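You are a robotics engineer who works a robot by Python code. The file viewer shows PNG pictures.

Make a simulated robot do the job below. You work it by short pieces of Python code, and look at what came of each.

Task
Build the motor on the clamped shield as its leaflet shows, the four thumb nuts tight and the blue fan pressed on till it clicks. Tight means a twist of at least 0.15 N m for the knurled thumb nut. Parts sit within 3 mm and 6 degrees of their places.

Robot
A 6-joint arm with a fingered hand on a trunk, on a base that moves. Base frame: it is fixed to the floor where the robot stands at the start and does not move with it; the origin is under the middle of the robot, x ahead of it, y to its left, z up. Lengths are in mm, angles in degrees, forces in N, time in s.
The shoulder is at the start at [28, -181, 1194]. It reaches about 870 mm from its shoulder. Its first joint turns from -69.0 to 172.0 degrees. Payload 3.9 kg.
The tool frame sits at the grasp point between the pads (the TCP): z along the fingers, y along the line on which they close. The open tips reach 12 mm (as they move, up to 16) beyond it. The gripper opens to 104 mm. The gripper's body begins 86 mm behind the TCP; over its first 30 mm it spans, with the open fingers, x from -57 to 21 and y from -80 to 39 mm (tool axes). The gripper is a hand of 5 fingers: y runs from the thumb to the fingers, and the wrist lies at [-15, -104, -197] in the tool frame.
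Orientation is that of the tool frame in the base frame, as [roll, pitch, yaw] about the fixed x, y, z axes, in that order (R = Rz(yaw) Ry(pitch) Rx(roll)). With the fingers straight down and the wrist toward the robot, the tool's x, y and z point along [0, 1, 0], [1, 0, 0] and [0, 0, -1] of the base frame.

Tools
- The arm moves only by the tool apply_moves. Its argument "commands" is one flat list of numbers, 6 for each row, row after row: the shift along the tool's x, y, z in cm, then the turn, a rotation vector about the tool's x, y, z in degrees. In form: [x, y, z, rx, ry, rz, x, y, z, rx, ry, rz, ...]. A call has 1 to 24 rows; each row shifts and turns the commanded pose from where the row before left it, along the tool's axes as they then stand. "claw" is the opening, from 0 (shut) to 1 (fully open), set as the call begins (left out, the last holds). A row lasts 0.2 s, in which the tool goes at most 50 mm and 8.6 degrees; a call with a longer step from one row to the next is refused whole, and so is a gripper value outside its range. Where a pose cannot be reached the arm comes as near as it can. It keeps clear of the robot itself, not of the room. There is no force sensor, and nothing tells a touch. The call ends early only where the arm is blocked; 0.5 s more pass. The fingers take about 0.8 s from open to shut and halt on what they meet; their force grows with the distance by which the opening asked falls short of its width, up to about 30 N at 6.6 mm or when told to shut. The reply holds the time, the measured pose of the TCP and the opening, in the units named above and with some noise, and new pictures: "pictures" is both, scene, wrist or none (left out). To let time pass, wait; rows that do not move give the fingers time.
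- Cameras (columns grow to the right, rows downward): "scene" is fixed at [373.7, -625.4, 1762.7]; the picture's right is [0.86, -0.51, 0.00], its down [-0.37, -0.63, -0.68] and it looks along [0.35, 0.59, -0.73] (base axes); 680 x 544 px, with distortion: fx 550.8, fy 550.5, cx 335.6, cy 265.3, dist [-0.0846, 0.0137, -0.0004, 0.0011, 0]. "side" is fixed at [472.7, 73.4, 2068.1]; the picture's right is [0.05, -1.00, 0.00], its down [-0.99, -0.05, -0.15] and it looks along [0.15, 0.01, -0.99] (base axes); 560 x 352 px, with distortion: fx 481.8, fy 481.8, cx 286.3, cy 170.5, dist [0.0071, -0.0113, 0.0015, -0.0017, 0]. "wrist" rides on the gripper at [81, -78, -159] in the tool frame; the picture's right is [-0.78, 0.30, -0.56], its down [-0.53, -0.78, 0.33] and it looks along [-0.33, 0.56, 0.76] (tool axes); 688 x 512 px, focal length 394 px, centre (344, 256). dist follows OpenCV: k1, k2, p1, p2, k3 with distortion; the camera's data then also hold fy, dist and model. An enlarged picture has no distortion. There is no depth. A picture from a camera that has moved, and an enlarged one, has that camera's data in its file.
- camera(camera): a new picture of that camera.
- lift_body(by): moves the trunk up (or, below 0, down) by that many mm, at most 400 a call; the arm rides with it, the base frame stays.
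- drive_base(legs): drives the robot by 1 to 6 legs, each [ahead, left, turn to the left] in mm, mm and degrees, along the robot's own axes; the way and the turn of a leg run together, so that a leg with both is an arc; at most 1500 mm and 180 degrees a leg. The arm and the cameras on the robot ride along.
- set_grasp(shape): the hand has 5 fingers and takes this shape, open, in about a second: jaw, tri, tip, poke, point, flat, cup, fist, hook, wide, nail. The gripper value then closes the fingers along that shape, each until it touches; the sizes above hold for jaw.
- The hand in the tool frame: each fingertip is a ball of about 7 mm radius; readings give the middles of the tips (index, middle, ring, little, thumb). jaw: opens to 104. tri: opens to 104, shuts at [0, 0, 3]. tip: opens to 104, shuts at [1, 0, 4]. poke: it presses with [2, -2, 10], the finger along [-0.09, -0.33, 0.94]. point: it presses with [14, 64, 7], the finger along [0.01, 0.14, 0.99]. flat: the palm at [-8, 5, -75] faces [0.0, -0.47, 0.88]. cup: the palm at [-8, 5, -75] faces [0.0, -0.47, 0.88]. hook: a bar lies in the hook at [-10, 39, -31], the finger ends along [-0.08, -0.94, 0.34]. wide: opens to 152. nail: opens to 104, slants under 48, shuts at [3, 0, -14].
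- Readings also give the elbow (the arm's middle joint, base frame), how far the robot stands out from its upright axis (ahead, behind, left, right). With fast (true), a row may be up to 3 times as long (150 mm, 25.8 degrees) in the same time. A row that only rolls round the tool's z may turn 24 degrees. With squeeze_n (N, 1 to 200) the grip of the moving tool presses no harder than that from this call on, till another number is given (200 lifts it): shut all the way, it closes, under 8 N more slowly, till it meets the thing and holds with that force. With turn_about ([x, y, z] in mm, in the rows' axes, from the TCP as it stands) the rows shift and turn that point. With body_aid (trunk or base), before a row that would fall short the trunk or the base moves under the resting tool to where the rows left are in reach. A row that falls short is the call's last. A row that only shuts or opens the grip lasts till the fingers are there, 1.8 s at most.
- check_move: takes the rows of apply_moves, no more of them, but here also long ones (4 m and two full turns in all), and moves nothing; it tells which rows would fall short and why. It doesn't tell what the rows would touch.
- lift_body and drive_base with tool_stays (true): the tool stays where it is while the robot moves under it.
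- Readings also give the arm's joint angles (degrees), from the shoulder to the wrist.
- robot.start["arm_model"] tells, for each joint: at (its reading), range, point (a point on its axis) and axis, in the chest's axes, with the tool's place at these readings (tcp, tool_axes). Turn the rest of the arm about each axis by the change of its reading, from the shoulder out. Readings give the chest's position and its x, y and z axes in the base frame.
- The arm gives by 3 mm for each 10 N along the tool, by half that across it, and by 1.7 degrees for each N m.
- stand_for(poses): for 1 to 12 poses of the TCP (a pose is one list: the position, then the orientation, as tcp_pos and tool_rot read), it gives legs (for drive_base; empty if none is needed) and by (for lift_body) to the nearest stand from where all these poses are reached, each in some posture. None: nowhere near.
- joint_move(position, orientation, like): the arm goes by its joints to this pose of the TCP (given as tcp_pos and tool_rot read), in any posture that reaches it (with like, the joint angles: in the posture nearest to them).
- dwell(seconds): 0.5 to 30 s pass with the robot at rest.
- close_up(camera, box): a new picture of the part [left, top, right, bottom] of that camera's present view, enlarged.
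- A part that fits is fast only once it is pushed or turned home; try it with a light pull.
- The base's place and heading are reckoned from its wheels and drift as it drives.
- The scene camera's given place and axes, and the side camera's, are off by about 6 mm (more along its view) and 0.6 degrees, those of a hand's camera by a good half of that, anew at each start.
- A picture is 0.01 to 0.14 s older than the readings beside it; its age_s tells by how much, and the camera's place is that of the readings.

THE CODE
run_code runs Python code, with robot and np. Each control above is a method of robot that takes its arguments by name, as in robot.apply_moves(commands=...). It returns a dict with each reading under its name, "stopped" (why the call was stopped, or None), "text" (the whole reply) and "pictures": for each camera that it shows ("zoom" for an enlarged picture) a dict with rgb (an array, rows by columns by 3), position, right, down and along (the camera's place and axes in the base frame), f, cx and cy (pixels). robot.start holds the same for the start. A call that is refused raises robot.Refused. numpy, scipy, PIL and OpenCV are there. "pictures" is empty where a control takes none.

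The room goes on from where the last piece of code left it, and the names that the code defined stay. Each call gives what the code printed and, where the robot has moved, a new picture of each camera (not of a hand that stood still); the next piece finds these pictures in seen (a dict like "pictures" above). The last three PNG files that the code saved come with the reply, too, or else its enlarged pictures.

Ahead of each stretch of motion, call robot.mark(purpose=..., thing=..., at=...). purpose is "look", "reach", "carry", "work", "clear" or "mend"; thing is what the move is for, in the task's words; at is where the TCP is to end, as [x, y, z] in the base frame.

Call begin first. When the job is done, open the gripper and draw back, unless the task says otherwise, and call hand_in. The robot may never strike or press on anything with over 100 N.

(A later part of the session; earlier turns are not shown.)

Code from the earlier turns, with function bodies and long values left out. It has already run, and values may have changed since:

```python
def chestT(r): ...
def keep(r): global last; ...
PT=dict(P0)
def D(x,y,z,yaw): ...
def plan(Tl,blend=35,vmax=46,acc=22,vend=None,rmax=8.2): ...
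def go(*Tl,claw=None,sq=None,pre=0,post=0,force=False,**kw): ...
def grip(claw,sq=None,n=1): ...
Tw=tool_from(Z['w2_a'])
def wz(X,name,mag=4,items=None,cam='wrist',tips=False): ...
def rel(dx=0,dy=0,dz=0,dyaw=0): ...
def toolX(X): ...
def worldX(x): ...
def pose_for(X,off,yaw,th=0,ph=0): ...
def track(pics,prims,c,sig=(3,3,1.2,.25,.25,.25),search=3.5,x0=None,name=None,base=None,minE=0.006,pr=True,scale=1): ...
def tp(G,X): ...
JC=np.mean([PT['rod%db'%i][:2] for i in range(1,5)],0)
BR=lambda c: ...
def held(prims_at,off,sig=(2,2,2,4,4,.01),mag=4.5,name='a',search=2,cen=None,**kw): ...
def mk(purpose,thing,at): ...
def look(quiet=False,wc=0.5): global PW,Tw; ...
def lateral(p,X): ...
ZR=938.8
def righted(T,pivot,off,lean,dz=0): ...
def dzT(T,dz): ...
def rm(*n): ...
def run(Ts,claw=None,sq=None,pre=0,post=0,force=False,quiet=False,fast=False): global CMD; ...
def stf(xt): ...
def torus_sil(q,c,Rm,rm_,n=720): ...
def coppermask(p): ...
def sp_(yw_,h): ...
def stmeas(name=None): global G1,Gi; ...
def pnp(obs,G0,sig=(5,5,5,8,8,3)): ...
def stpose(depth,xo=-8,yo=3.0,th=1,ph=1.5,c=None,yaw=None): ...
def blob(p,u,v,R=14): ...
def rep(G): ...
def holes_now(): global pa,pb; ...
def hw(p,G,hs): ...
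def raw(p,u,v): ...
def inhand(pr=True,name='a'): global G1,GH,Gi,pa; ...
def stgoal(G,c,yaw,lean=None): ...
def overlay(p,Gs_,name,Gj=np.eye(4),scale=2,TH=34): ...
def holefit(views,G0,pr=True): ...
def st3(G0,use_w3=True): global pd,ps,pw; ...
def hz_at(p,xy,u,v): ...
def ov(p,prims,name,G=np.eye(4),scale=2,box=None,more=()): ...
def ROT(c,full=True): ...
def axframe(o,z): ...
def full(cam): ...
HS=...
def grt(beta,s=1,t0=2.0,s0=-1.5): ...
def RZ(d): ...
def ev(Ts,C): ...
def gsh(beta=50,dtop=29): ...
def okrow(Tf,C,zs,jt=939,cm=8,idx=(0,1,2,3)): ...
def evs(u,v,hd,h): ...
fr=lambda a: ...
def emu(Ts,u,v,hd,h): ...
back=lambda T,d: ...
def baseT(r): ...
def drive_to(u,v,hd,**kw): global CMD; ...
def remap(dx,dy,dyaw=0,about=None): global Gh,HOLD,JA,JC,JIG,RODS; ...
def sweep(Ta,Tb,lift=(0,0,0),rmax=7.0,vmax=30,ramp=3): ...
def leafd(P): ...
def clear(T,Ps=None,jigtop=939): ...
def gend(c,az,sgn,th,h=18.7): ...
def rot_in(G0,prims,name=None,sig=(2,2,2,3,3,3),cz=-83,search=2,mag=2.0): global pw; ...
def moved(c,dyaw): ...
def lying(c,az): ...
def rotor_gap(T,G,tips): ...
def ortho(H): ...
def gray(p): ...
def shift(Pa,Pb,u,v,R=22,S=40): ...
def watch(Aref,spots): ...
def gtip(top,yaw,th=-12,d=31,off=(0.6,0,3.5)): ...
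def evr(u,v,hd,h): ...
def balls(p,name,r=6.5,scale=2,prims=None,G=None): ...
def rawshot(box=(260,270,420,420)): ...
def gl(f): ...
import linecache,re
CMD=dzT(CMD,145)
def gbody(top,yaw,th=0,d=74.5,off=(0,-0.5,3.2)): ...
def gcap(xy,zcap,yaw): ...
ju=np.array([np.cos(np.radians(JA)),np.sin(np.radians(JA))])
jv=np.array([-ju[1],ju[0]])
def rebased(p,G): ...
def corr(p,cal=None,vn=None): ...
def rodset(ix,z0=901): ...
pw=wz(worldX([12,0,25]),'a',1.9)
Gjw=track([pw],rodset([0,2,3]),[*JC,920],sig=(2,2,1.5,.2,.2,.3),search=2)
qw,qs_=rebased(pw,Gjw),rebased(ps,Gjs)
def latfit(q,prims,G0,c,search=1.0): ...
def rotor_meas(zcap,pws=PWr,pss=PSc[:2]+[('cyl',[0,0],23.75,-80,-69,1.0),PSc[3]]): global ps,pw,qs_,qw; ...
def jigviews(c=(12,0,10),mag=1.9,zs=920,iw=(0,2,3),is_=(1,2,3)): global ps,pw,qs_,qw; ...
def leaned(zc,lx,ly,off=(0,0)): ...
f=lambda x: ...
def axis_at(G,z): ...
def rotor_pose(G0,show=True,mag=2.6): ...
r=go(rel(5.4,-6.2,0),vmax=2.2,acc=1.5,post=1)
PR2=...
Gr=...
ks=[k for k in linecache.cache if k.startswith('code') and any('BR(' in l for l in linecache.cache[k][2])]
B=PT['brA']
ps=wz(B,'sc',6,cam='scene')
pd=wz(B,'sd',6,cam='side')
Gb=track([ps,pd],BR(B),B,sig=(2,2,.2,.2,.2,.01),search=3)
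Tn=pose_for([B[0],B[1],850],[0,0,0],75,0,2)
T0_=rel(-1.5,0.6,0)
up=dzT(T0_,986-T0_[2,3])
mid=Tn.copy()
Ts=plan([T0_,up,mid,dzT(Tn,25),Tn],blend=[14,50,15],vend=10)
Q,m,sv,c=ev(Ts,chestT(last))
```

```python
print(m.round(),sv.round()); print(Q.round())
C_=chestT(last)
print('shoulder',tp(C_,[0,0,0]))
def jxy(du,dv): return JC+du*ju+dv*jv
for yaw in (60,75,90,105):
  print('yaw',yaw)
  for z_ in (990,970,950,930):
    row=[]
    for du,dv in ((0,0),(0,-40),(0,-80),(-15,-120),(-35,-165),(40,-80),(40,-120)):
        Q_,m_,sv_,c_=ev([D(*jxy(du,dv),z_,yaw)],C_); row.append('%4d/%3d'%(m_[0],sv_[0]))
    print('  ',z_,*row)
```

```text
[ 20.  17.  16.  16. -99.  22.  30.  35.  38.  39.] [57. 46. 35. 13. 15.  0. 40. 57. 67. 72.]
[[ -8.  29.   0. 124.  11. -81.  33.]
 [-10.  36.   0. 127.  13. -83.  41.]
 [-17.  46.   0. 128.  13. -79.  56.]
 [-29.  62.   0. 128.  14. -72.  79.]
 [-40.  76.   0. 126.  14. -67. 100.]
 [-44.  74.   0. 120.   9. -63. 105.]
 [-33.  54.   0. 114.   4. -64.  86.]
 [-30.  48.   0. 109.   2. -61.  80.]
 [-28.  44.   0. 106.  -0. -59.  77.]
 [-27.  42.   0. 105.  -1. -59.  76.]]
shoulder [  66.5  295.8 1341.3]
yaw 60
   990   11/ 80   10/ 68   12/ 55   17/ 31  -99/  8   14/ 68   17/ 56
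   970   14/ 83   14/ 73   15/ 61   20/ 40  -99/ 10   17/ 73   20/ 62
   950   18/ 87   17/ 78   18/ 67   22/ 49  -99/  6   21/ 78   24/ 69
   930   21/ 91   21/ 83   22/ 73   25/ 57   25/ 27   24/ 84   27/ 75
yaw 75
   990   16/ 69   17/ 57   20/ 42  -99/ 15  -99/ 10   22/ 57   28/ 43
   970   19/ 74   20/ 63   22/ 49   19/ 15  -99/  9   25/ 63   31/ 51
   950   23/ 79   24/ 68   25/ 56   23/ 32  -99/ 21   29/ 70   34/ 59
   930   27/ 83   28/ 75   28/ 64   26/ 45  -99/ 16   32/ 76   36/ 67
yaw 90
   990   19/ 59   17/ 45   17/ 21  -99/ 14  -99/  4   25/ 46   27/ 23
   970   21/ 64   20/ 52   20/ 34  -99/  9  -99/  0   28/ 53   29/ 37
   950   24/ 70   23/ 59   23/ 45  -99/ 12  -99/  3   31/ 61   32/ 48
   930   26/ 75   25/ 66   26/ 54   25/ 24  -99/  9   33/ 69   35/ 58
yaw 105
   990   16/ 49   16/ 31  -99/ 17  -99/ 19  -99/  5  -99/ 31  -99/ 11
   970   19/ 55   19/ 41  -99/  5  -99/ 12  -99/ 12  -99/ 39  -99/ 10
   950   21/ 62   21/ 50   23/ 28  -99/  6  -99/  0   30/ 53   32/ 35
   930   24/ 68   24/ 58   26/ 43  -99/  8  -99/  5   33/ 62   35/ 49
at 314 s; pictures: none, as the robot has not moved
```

```python
def J(du,dv,z,yaw,th=0,ph=0): return pose_for([*jxy(du,dv),z],[0,0,0],yaw,th,ph)
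def report(Ts,pr=False):
    Q,m,sv,c=ev(Ts,chestT(last)); print('rows',len(Ts),'margin',m.min().round(),'sv',sv.min().round(),'clear',c.min(0).round(),'max joint step',np.abs(np.diff(Q,axis=0)).max().round() if len(Ts)>1 else 0)
    if pr:
        for T_ in Ts:
            d=T_[:2,3]-JC; print('   ',round(d@ju),round(d@jv),round(T_[2,3]),round(np.degrees(np.arctan2(T_[1,0],T_[0,0]))))
Tn=pose_for([B[0],B[1],850],[0,0,0],60,0,2)
Ts=plan([T0_,dzT(T0_,17),J(6,-40,968,98),J(18,-105,950,76),J(-22,-158,885,62,0,2),Tn],blend=[8,20,35,25],vend=10,vmax=36); report(Ts,True)
```

```text
rows 10 margin 20.0 sv 51.0 clear [ 59.  26. 167. 356. 215.] max joint step 11.0
    1 -2 962 106
    5 -35 967 99
    10 -61 962 91
    14 -85 955 83
    11 -110 941 75
    -2 -132 917 69
    -17 -151 893 64
    -27 -160 871 61
    -34 -163 856 60
    -36 -164 850 60
at 314 s; pictures: none, as the robot has not moved
```

```python
r=run([T0_])
mk('clear','rotor',J(6,-40,968,98)[:3,3])
r=run([],claw=0.385,sq=6,pre=2); print(r['fingertips'])
mk('reach','bearing',[B[0],B[1],823])
r=run(Ts); look()
p=wz(B,'a',3.5,tips=True); Gb=track([p],BR(B),B,sig=(3,3,.2,.2,.2,.01),search=4,name='a'); bc=tp(Gb,B); d=bc-worldX([-0.4,0,1.8]); print(bc-B,d)
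ps=wz([*JC,925],'sc',6,cam='scene'); pd=wz([*JC,925],'sd',6,cam='side')
Gjs=track([ps],rodset([0,1,2,3]),[*JC,920],sig=(1,1,.3,.1,.1,.1),search=1.5); Gjd=track([pd],rodset([0,1,2,3])+[('circ',[*r_,ZR],1.45) for r_ in RODS],[*JC,920],sig=(1,1,.3,.1,.1,.1),search=1.5)
qs_,qd=rebased(ps,Gjs),rebased(pd,Gjd)
PR3=[('cyl',[0,0],5.9,-49,-22,1.0),('cyl',[0,0],4.35,-15,-4,1.0),('circ',[0,0,-63.5],21.6),('arc',[0,0,-52.5],7.8,'n'),('arc',[0,0,-18.7],5.8,'n')]
Gr=track([qs_,qd],PR3,[*JC,920],base=leaned(900.3,0,0),sig=(1.5,1.5,1.5,2,2,.01),search=1)
print([(z_,(tp(Gr,[0,0,z_])-[*JC,0]).round(1).tolist()) for z_ in (0,-18.7,-63.5,-118.5)],'lean',np.degrees(Gr[:2,2]))
ov(qs_,PR3,'sc',Gr,scale=4,box=(200,100,480,380)); ov(qd,PR3,'sd',Gr,scale=4,box=(170,70,390,280))
```

```text
t 314.3 n 1 pos [610.0, 253.0, 948.8] rot [-179.9, 0.1, 106.6] w 2.2 dev [-0.5  0.5  1.3] m 22 sv 62
t 315.8 n 2 pos [609.6, 252.4, 948.3] rot [-179.9, 0.1, 106.6] w 40.0 dev [-0.9 -0.1  0.8] m 22 sv 62
[[8.8, 26.8, 3.7], [-8.1, 28.3, 2.9], [-24.8, -6.7, -55.8], [-35.9, -7.8, -62.0], [0.4, -27.8, 3.0]]
t 318.7 n 10 pos [620.1, 84.6, 853.0] rot [178.2, 0.3, 60.1] w 39.9 dev [-1.3 -1.   3. ] m 20 sv 51
   read-cmd [-0.9 -0.4  1.7] rot [-0.21  0.29  0.12]
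   fit [ 0.3  -0.   -0.05  0.04 -0.01  0.  ] sd [0.04 0.11 0.18 0.18 0.19 0.01] pts 177 / 177 mad 0.024
[ 0.3  -0.   -0.05] [  0.9    0.6  -28.44]
   fit [-0.15 -0.    0.    0.    0.01 -0.03] sd [0.28 0.85 0.3  0.1  0.1  0.08] pts 63 / 280 mad 0.274
   fit [ 0.49  0.94  0.06 -0.01 -0.01  0.09] sd [0.16 0.22 0.3  0.1  0.1  0.07] pts 59 / 328 mad 0.392
   fit [ 0.37  0.55 -0.71 -0.06 -0.11 -0.  ] sd [0.09 0.16 0.23 0.27 0.19 0.01] pts 152 / 588 mad 0.302
[(0, [0.3, 0.6, 963.1]), (-18.7, [0.3, 0.6, 944.4]), (-63.5, [0.4, 0.5, 899.6]), (-118.5, [0.5, 0.5, 844.6])] lean [-0.11  0.06]
at 319 s; pictures: scene, wrist, side, a.png, sc.png, sd.png
```

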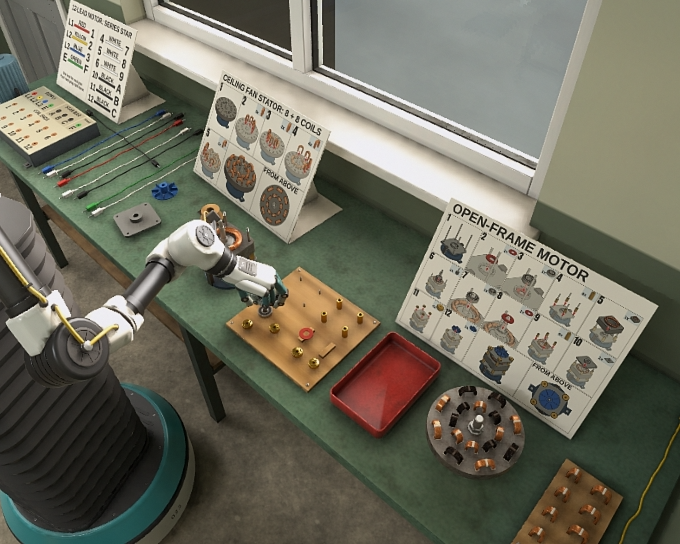

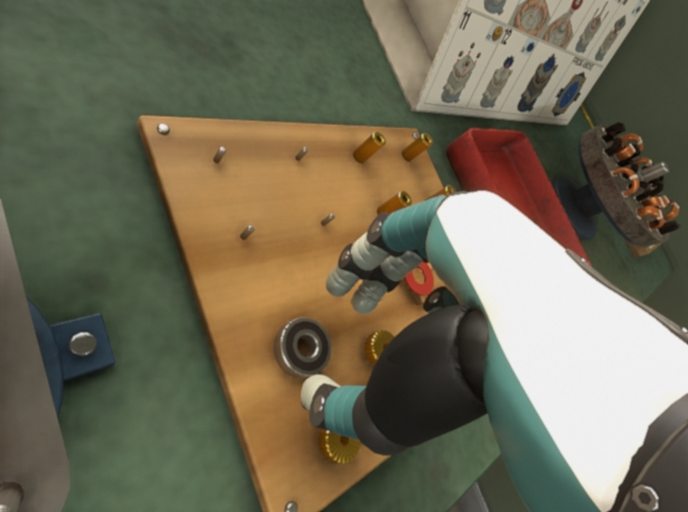

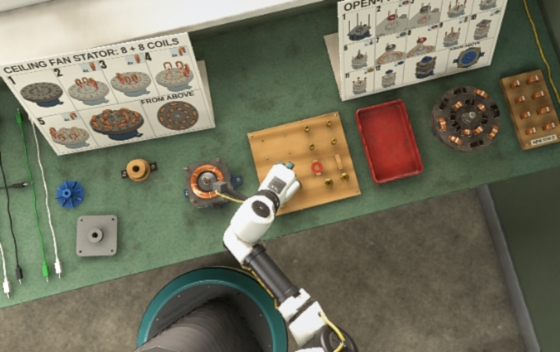

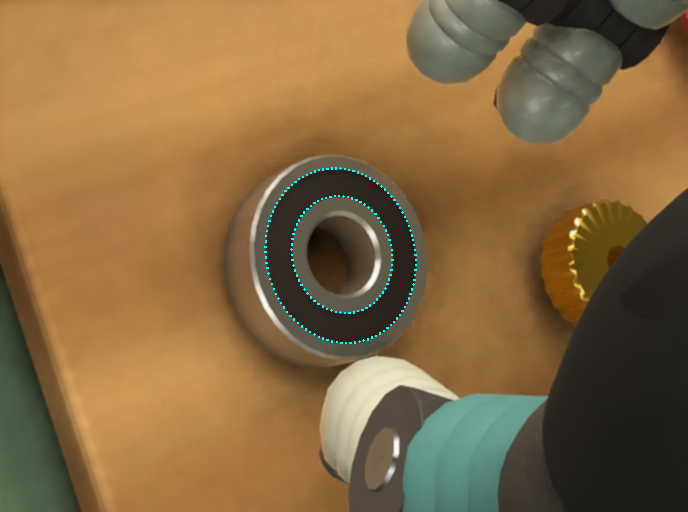

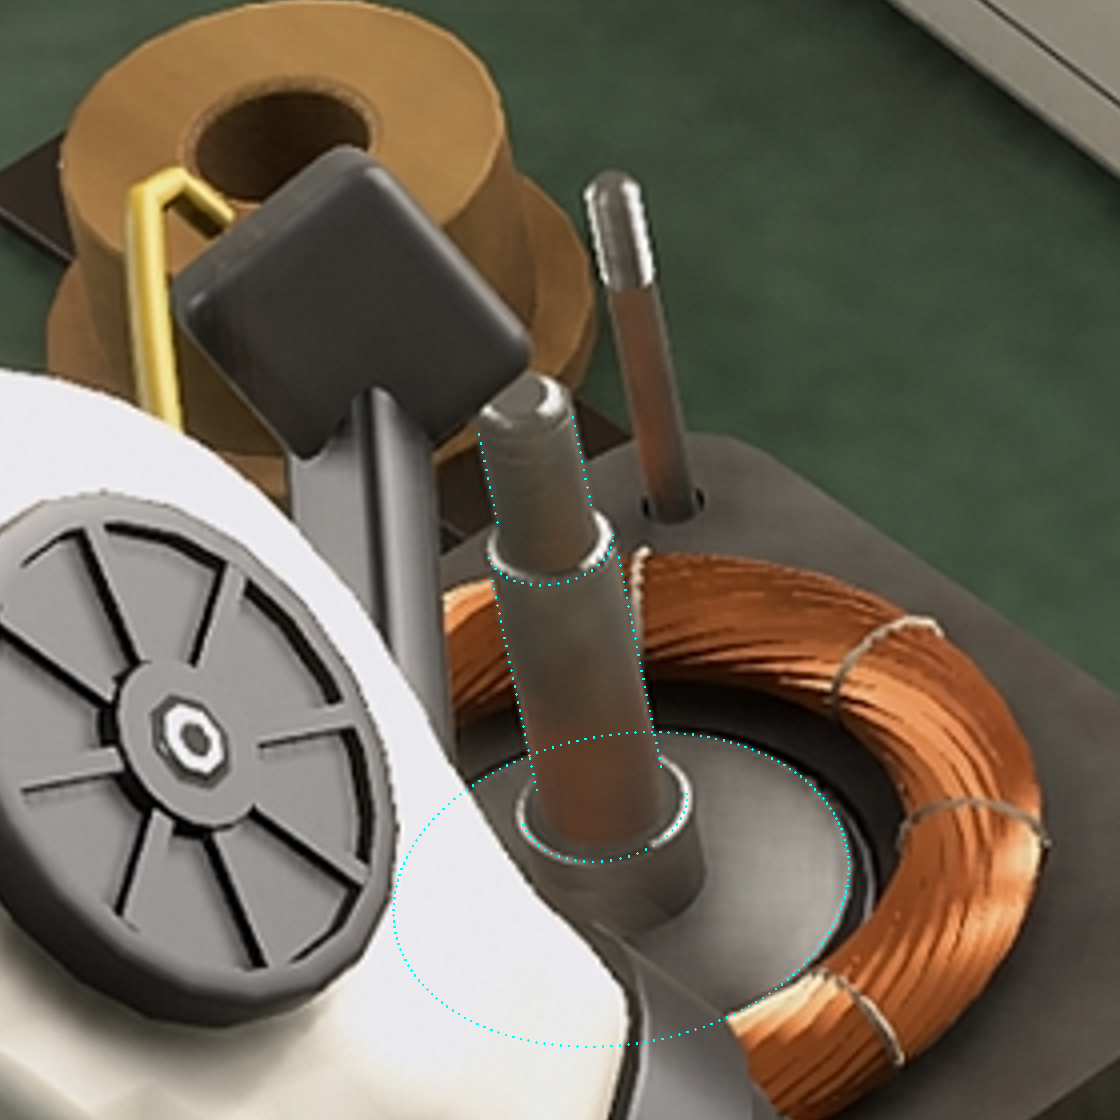

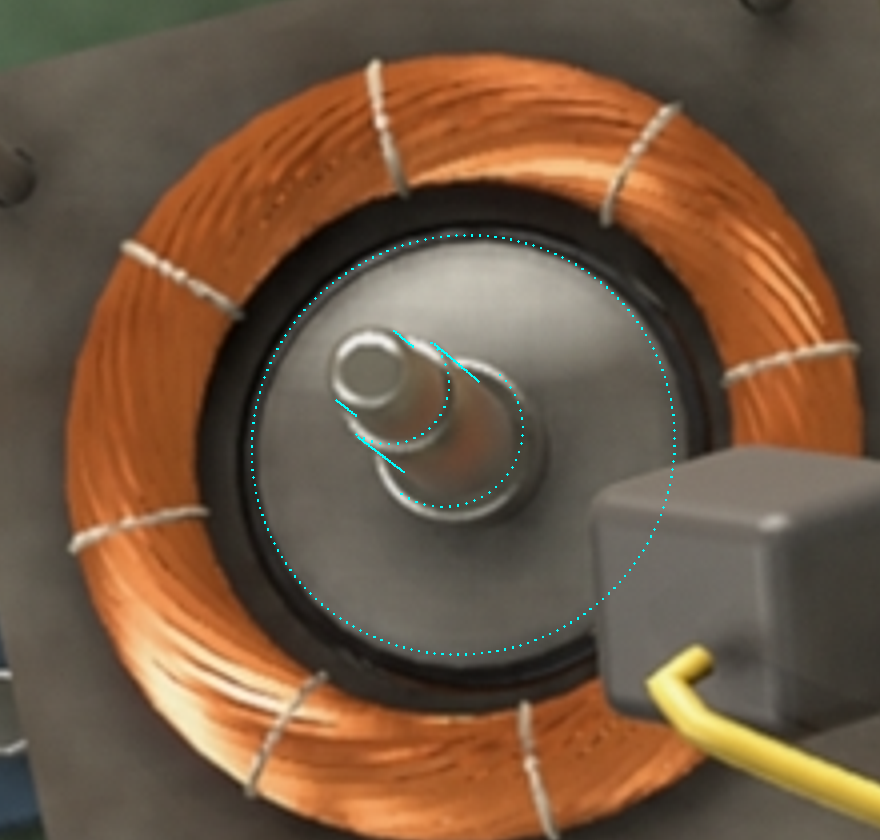

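```python
Tg=rel(d[0],d[1],d[2]+0.3); print(Tg[:3,3]); report([Tg])
r=go(Tg,vmax=14,acc=10,vend=5); look()
r=grip(0,6); look()
c,n=held(BR,[-0.4,0,1.8])
boff=toolX(c); bn=Tw[:3,:3].T@n; print(boff,bn)
def PB(du,dv,z,yaw): return pose_for([*jxy(du,dv),z],boff,yaw,0,2)
Ts=plan([CMD,rel(0,0,45),PB(-5,-135,935,64),PB(12,-70,985,82),PB(0,0,988,100),PB(0,0,979,100)],blend=[22,35,35,8],vmax=34,acc=12,vend=5); report(Ts,True)
```

```text
[622.3   86.23 821.86]
rows 1 margin 46.0 sv 91.0 clear [ 31.  14. 233. 394. 251.] max joint step 0
t 319.8 n 4 pos [621.5, 86.1, 824.1] rot [178.1, 0.4, 60.3] w 39.9 dev [-0.8 -0.1  2.2] m 42 sv 82
   read-cmd [-1.5 -0.2  2.1] rot [-0.23  0.35  0.23]
t 321.0 n 1 pos [621.1, 86.4, 823.9] rot [178.2, 0.3, 60.2] w 26.1 dev [-1.2  0.2  2. ] m 46 sv 91
   tips [[8.9, 18.8, 4.3], [-8.6, 18.7, 4.2], [-0.6, -22.3, 2.8]]
   read-cmd [-1.9  0.1  1.9] rot [-0.13  0.39  0.16]
   fit [-1.41  0.27  0.22  0.14 -0.42  0.  ] sd [0.07 0.28 0.39 0.34 0.35 0.01] pts 177 / 177 mad 0.019
   held: tool [-0.87 -1.35  1.55] world [619.8   86.14 821.22] lean deg [-0.42 -0.14]
[-0.87 -1.35  1.55] [-0.01  0.03 -1.  ]
rows 13 margin 17.0 sv 48.0 clear [ 39.  22. 183. 367. 231.] max joint step 8.0
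    -35 -164 830 60
    -35 -164 850 60
    -29 -158 880 61
    -16 -147 909 62
    -5 -131 935 66
    4 -108 958 72
    9 -81 976 79
    10 -56 985 85
    7 -35 988 91
    5 -17 989 95
    2 -5 989 99
    1 1 984 100
    1 1 981 100
at 321 s; pictures: scene, wrist, side, a.png
```

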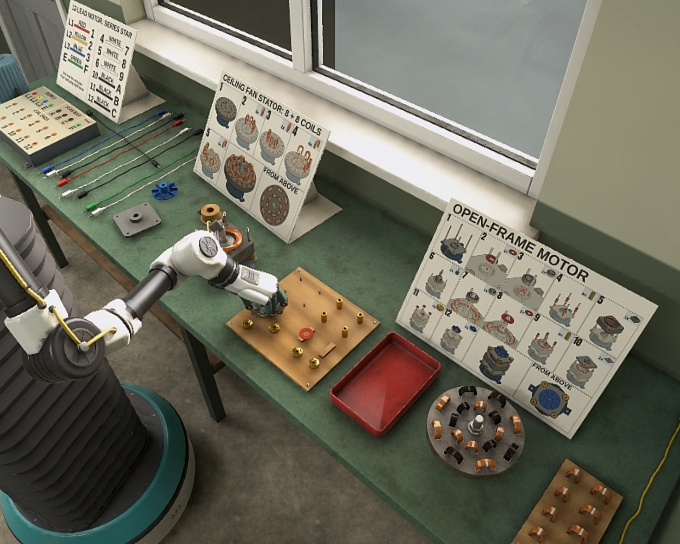

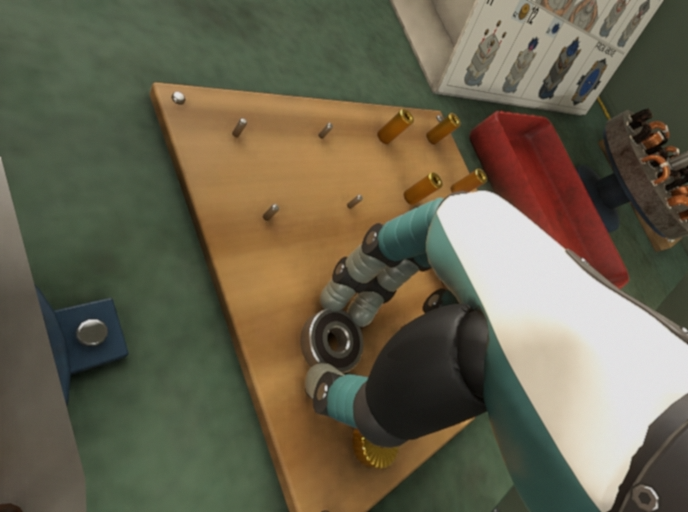

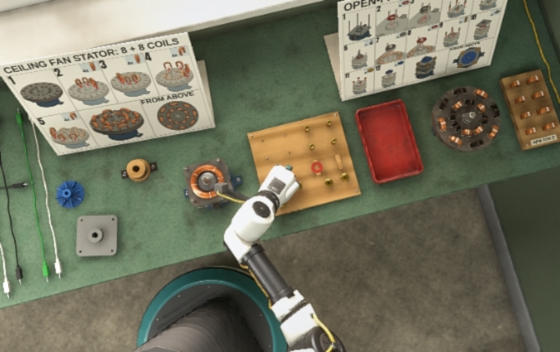

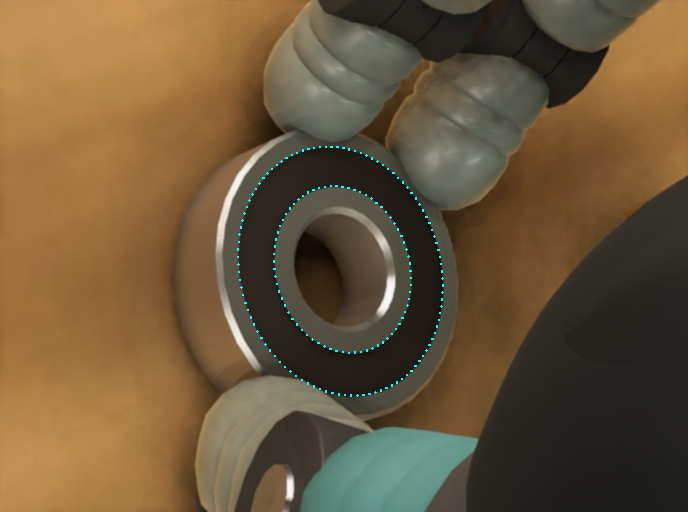

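```python
mk('carry','bearing',[JC[0],JC[1],923])
r=run(Ts); print(r['fingertips']); look()
c,n=held(BR,boff,name='b',scale=2)
def shaft_views(zs=965,mag=2.0,zw=950):
    global qw,qs_,pw,ps,Gjw
    pw=wz([*JC,zw],'a',mag); ps=wz([*JC,zs],'sc',6,cam='scene')
    Gjw=track([pw],rodset((0,2,3)),[*JC,920],sig=(2,2,.5,.2,.2,.3),search=2,pr=False); Gjs=track([ps],rodset((1,2,3)),[*JC,920],sig=(1,1,.3,.1,.1,.1),search=2,pr=False)
    qw,qs_=rebased(pw,Gjw),rebased(ps,Gjs); print('jig by wrist',(tp(Gjw,[*JC,920])-[*JC,920]).round(1))
shaft_views(zs=950,mag=2.0,zw=935)
SH=[('cyl',[0,0],5.9,-49,-22,1.0),('arc',[0,0,-52.5],7.8,'n'),('arc',[0,0,-18.7],5.8,'n'),('arc',[0,0,-63.5],21.6,'n')]
Gr=track([qw,qs_],SH,[*JC,920],base=leaned(900.3,0,0),sig=(1,1,1,1,1,.01),search=1); print('shaft top',Gr[:3,3]-[*JC,0],'step',tp(Gr,[0,0,-18.7])-[*JC,0])
cm=tp(np.linalg.inv(Gjw),c); print('bearing top by wrist',cm-[*JC,0])
BRS=lambda c:[('circ',c,13.5),('circ',c,9.05),('arc',np.array(c)-[0,0,9.6],16,'n')]
Gb=track([qs_],BRS(cm),cm,sig=(2,2,.3,2,2,.01),search=2); print('by scene',tp(Gb,cm)-[*JC,0],np.degrees(Gb[:2,2]))
ov(qw,SH,'a',Gr,more=[(BR(cm),np.eye(4),'yellow')]); ov(qs_,SH,'sc',Gr,scale=4,box=(200,100,480,380),more=[(BRS(cm),Gb,'yellow')])
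```

```text
t 324.0 n 13 pos [611.2, 254.2, 980.7] rot [178.1, 0.1, 100.1] w 25.0 dev [ 0.6 -0.   0.1] m 17 sv 48
[[8.9, 18.8, 4.3], [-8.6, 18.7, 4.2], [-24.3, -4.6, -64.6], [-36.4, -6.3, -69.9], [-1.1, -22.8, 2.9]]
   read-cmd [0.4 0.1 0.2] rot [-0.06  0.12  0.07]
   fit [ 0.1  -0.23 -0.06  0.78  0.32 -0.  ] sd [0.23 0.17 0.4  0.35 0.34 0.01] pts 174 / 177 mad 0.022
   held: tool [-1.12 -1.3   1.61] world [609.77 252.93 979.04] lean deg [ 0.32 -0.78]
jig by wrist [-0.1 -0.3 -0. ]
   fit [ 0.15  0.13 -0.34 -0.18  0.81  0.  ] sd [0.08 0.09 0.16 0.31 0.28 0.01] pts 122 / 366 mad 0.278
shaft top [  0.77   0.27 963.45] step [  0.51   0.21 944.76]
bearing top by wrist [  0.4    0.19 979.04]
   fit [0.55 1.   0.03 0.96 0.25 0.  ] sd [0.13 0.35 0.29 0.55 0.74 0.01] pts 196 / 236 mad 0.103
by scene [  0.95   1.19 979.07] [ 0.25 -0.96]
at 324 s; pictures: scene, wrist, side, b.png, a.png, sc.png
```

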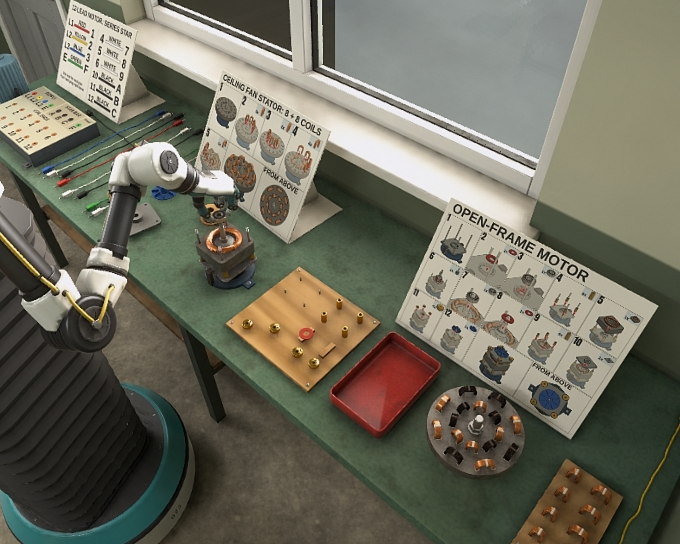

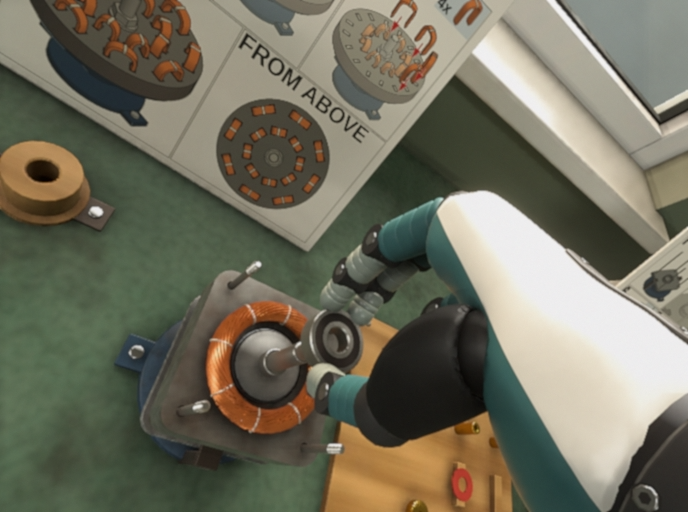

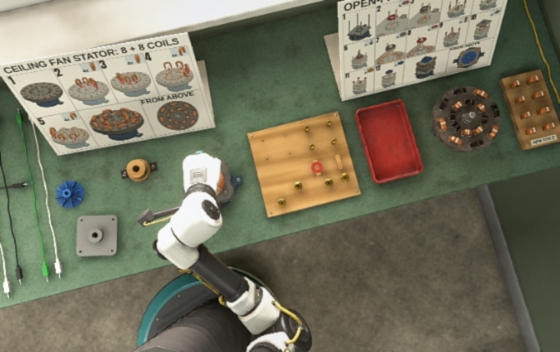

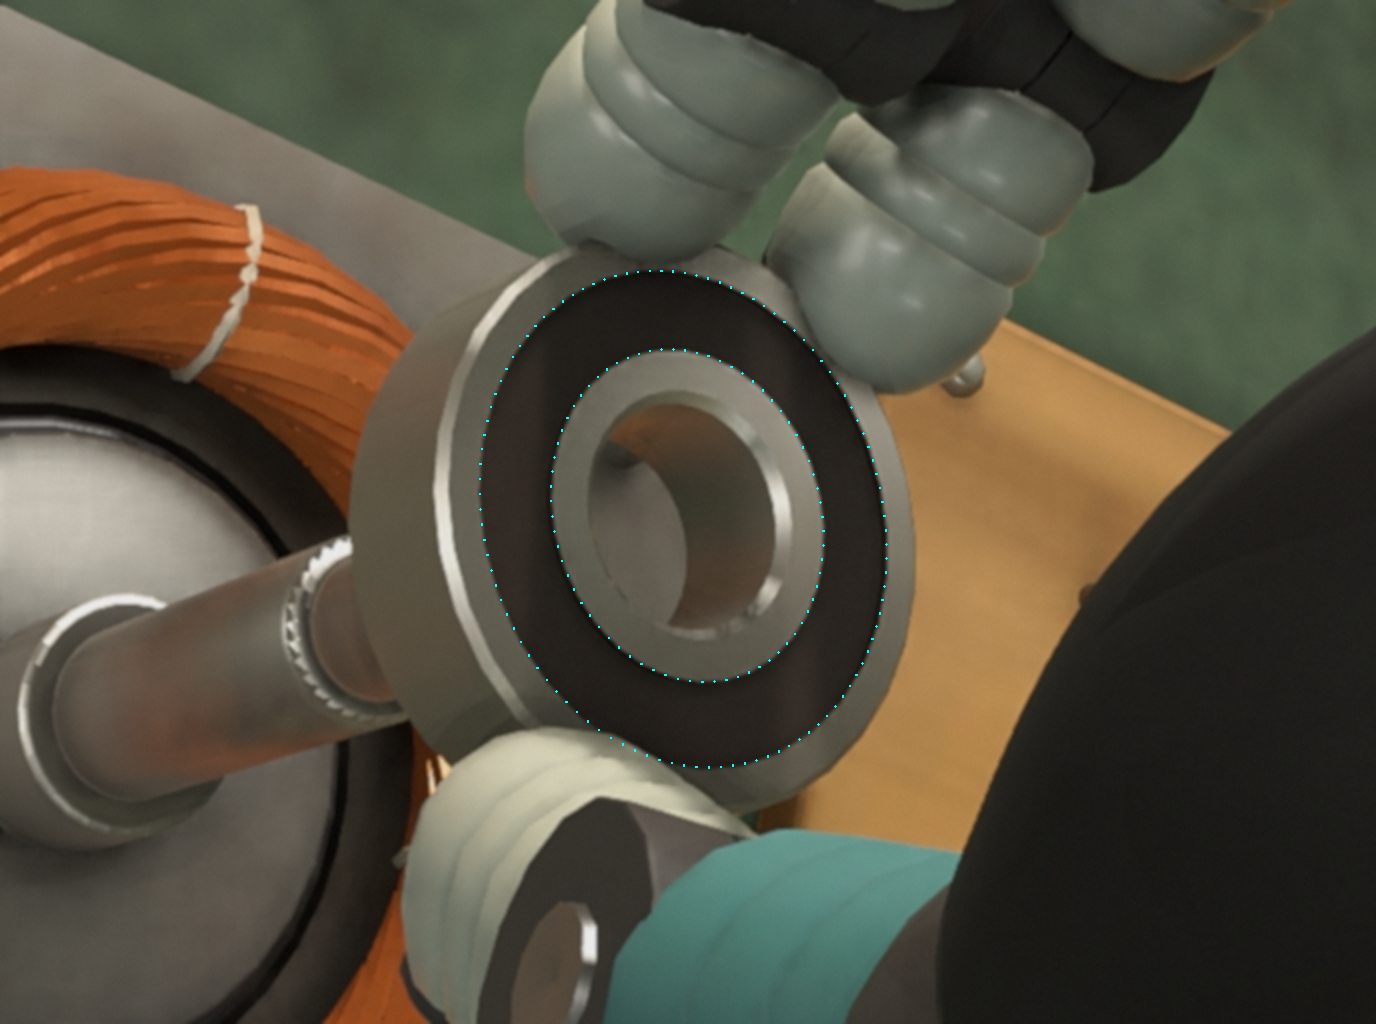

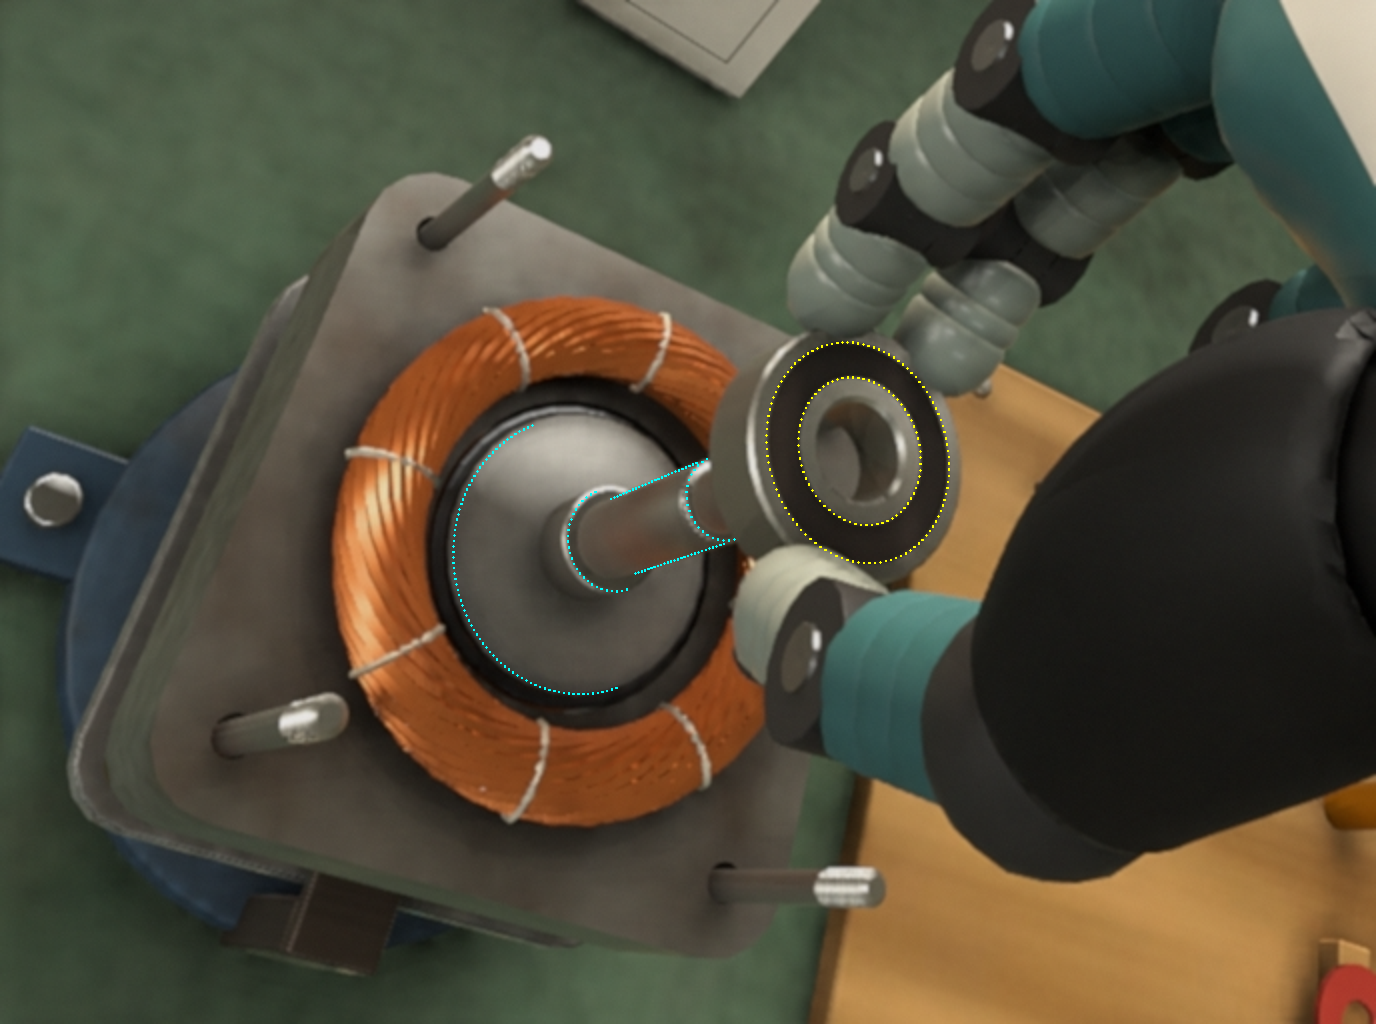

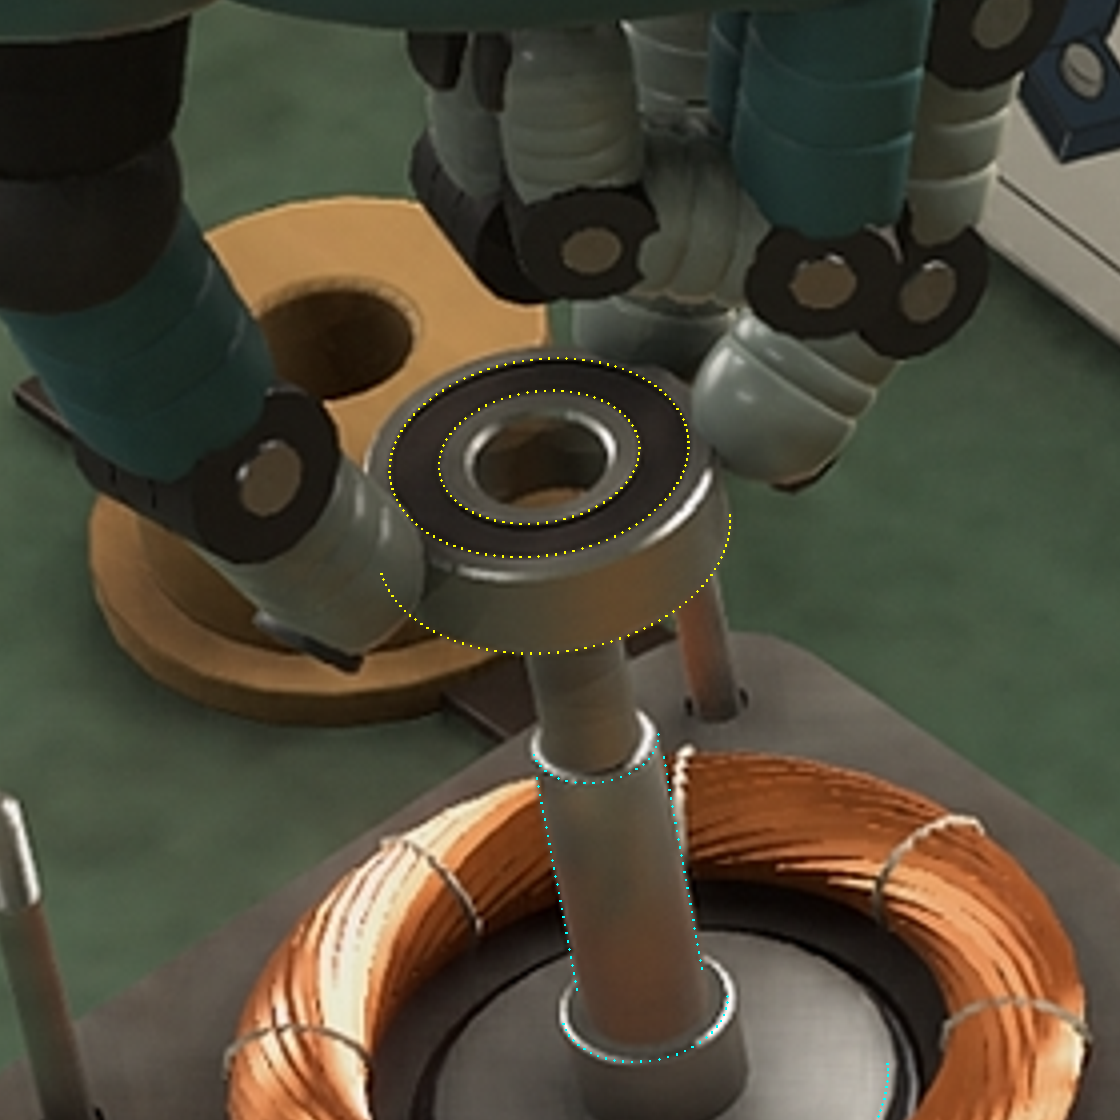

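```python
T1=righted(CMD,c,[0,0],np.radians([0.3,-0.8]),-3)
r=run([T1]+plan([T1,dzT(T1,-19.3)],vmax=9,acc=5,vend=4)); look()
def ring_on_shaft(ztop,rings=BR,show=True,zs=None):
    """sideways offset of a ring (top at ztop) from the shaft, in both pictures"""
    global pw,ps
    pw=wz([*JC,ztop-3],'a',5); ps=wz([*JC,ztop],'sc',6,cam='scene'); A=[];b_=[]
    for p,nm in ((pw,'a'),(ps,'sc')):
        c0=np.array([*JC,ztop]); Gb=track([p],rings(c0),c0,sig=(2,2,.01,3,3,.01),search=2.5,pr=False); cc=tp(Gb,c0)
        S_=[('cyl',JC,4.35,max(ztop+1,946),960.5,1.0),('cyl',JC,5.9,914,min(ztop-22,942),1.0)] if ztop>950 else [('cyl',JC,4.35,946,960.5,1.0),('cyl',JC,5.9,ztop+2,942,1.0)]
        Gs_=track([p],S_,c0,sig=(2,2,.01,1,1,.01),search=2,pr=False); l=lateral(p,c0); A.append(l[:2]); b_.append((cc-tp(Gs_,c0))@l)
        ov(p,S_,nm,Gs_,scale=2 if nm=='a' else 5,box=None if nm=='a' else (240,180,440,380),more=[(rings(c0),Gb,'yellow')])
    off=np.linalg.solve(A,b_); print('ring off the shaft',off,b_); return off
c,n=held(BR,boff,name='b'); rm('b'); off=ring_on_shaft(c[2])
```

```text
t 325.8 n 5 pos [610.4, 253.4, 958.5] rot [178.0, 0.7, 100.1] w 25.0 dev [-0.2 -0.8  0.2] m 19 sv 58
   read-cmd [-0.6 -0.1  0.2] rot [0.1  0.25 0.05]
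   fit [-0.32  0.26  0.11 -0.87 -0.53  0.  ] sd [0.23 0.17 0.39 0.36 0.35 0.01] pts 174 / 177 mad 0.019
   held: tool [-0.56 -1.61  1.42] world [608.86 253.36 956.9 ] lean deg [-0.53  0.87]
ring off the shaft [-0.01  0.38] [np.float64(-0.3010966344458336), np.float64(-0.11194280255198526)]
at 326 s; pictures: scene, wrist, side, a.png, sc.png
```

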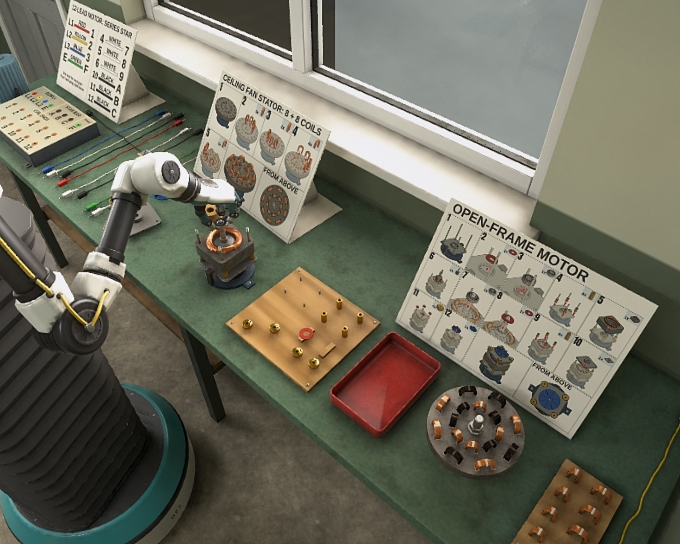

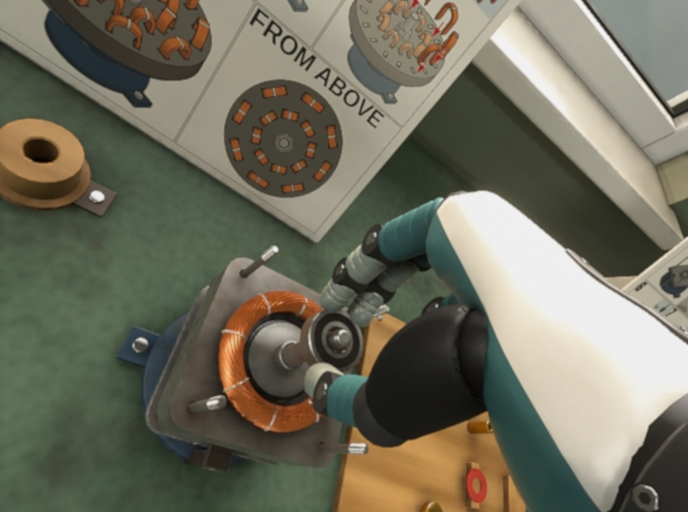

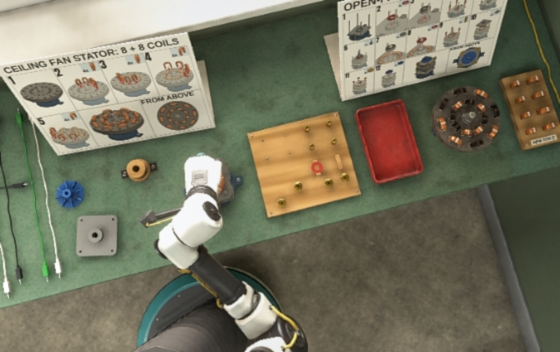

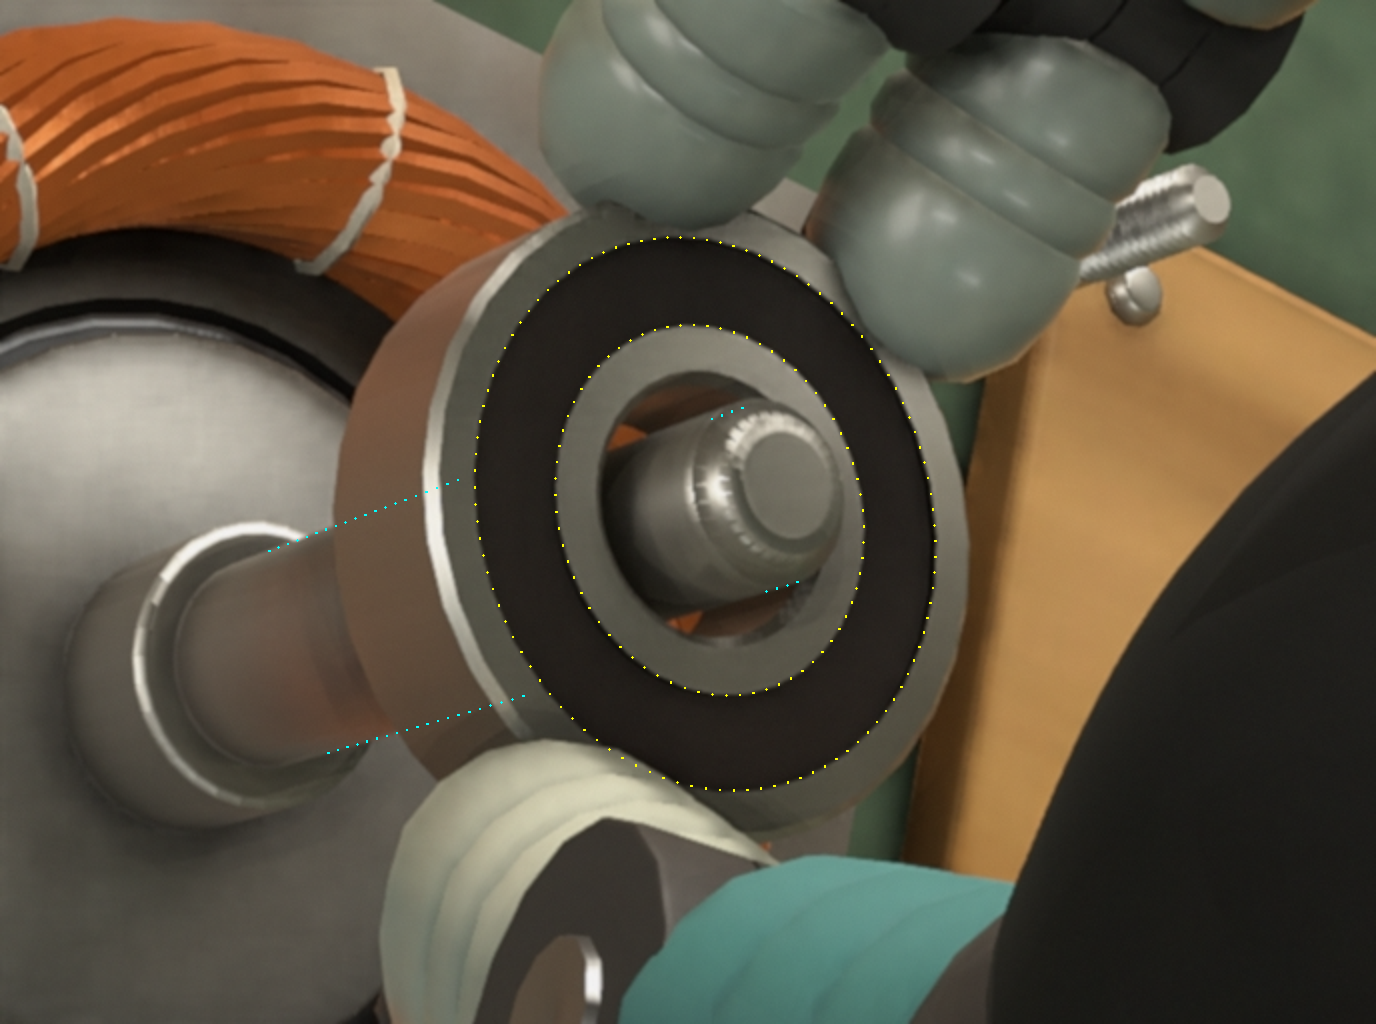

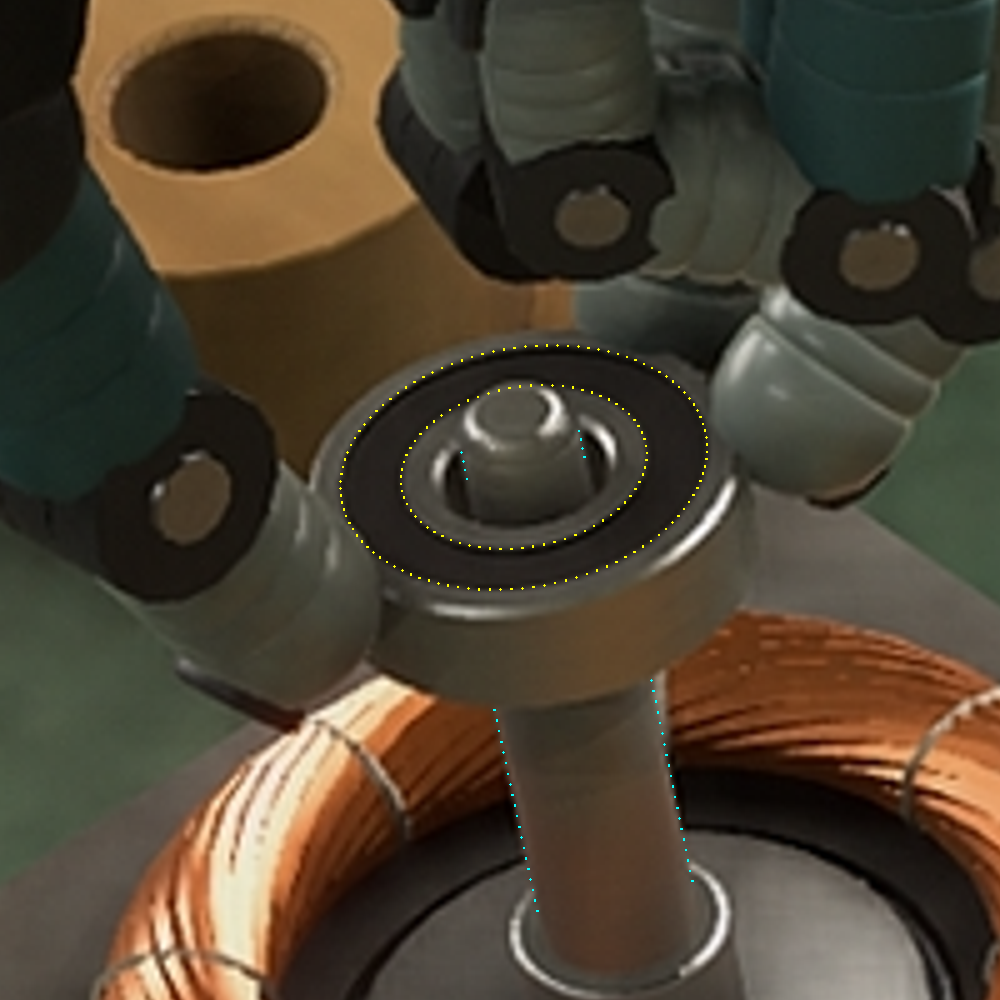

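```python
r=run([rel(0,-0.3,-1.2),rel(0,-0.3,-2.6),rel(0,-0.3,-4.2),rel(0,-0.3,-6)]); look()
c,n=held(BR,boff,name='b')
if abs(toolX(c)[2]-1.55)<0.9 and np.degrees(np.hypot(*n[:2]))<3 and r['tcp_pos'][2]-CMD[2,3]<1.6:
    r=go(rel(0,0,922.0-c[2]),vmax=9,acc=5,vend=3); look()
    c,n=held(BR,boff,name='b')
ps=wz([*JC,c[2]],'sc',6,cam='scene')
```

```text
t 326.9 n 4 pos [609.6, 253.0, 952.7] rot [178.0, 0.7, 100.1] w 24.6 dev [-1.  -0.9  0.4] m 21 sv 64
   read-cmd [-0.5 -0.6 -0.7] rot [0.12 0.24 0.04]
   fit [-0.22  0.33  0.03 -0.61 -0.44  0.  ] sd [0.23 0.17 0.39 0.36 0.36 0.01] pts 162 / 177 mad 0.019
   held: tool [-0.5  -1.51  1.51] world [609.02 252.84 950.39] lean deg [-0.44  0.61]
t 328.7 n 6 pos [609.8, 252.4, 923.3] rot [177.9, 0.7, 100.1] w 24.6 dev [-0.8 -1.5 -0.6] m 22 sv 67
   read-cmd [-0.8 -1.  -0.4] rot [0.2  0.14 0.08]
   fit [-0.14  0.36  0.03 -0.31 -0.6  -0.  ] sd [0.24 0.18 0.39 0.39 0.4  0.01] pts 153 / 177 mad 0.019
   held: tool [-0.49 -1.42  1.51] world [608.95 252.68 922.12] lean deg [-0.6   0.31]
at 329 s; pictures: scene, wrist, side, b.png, sc.png
```

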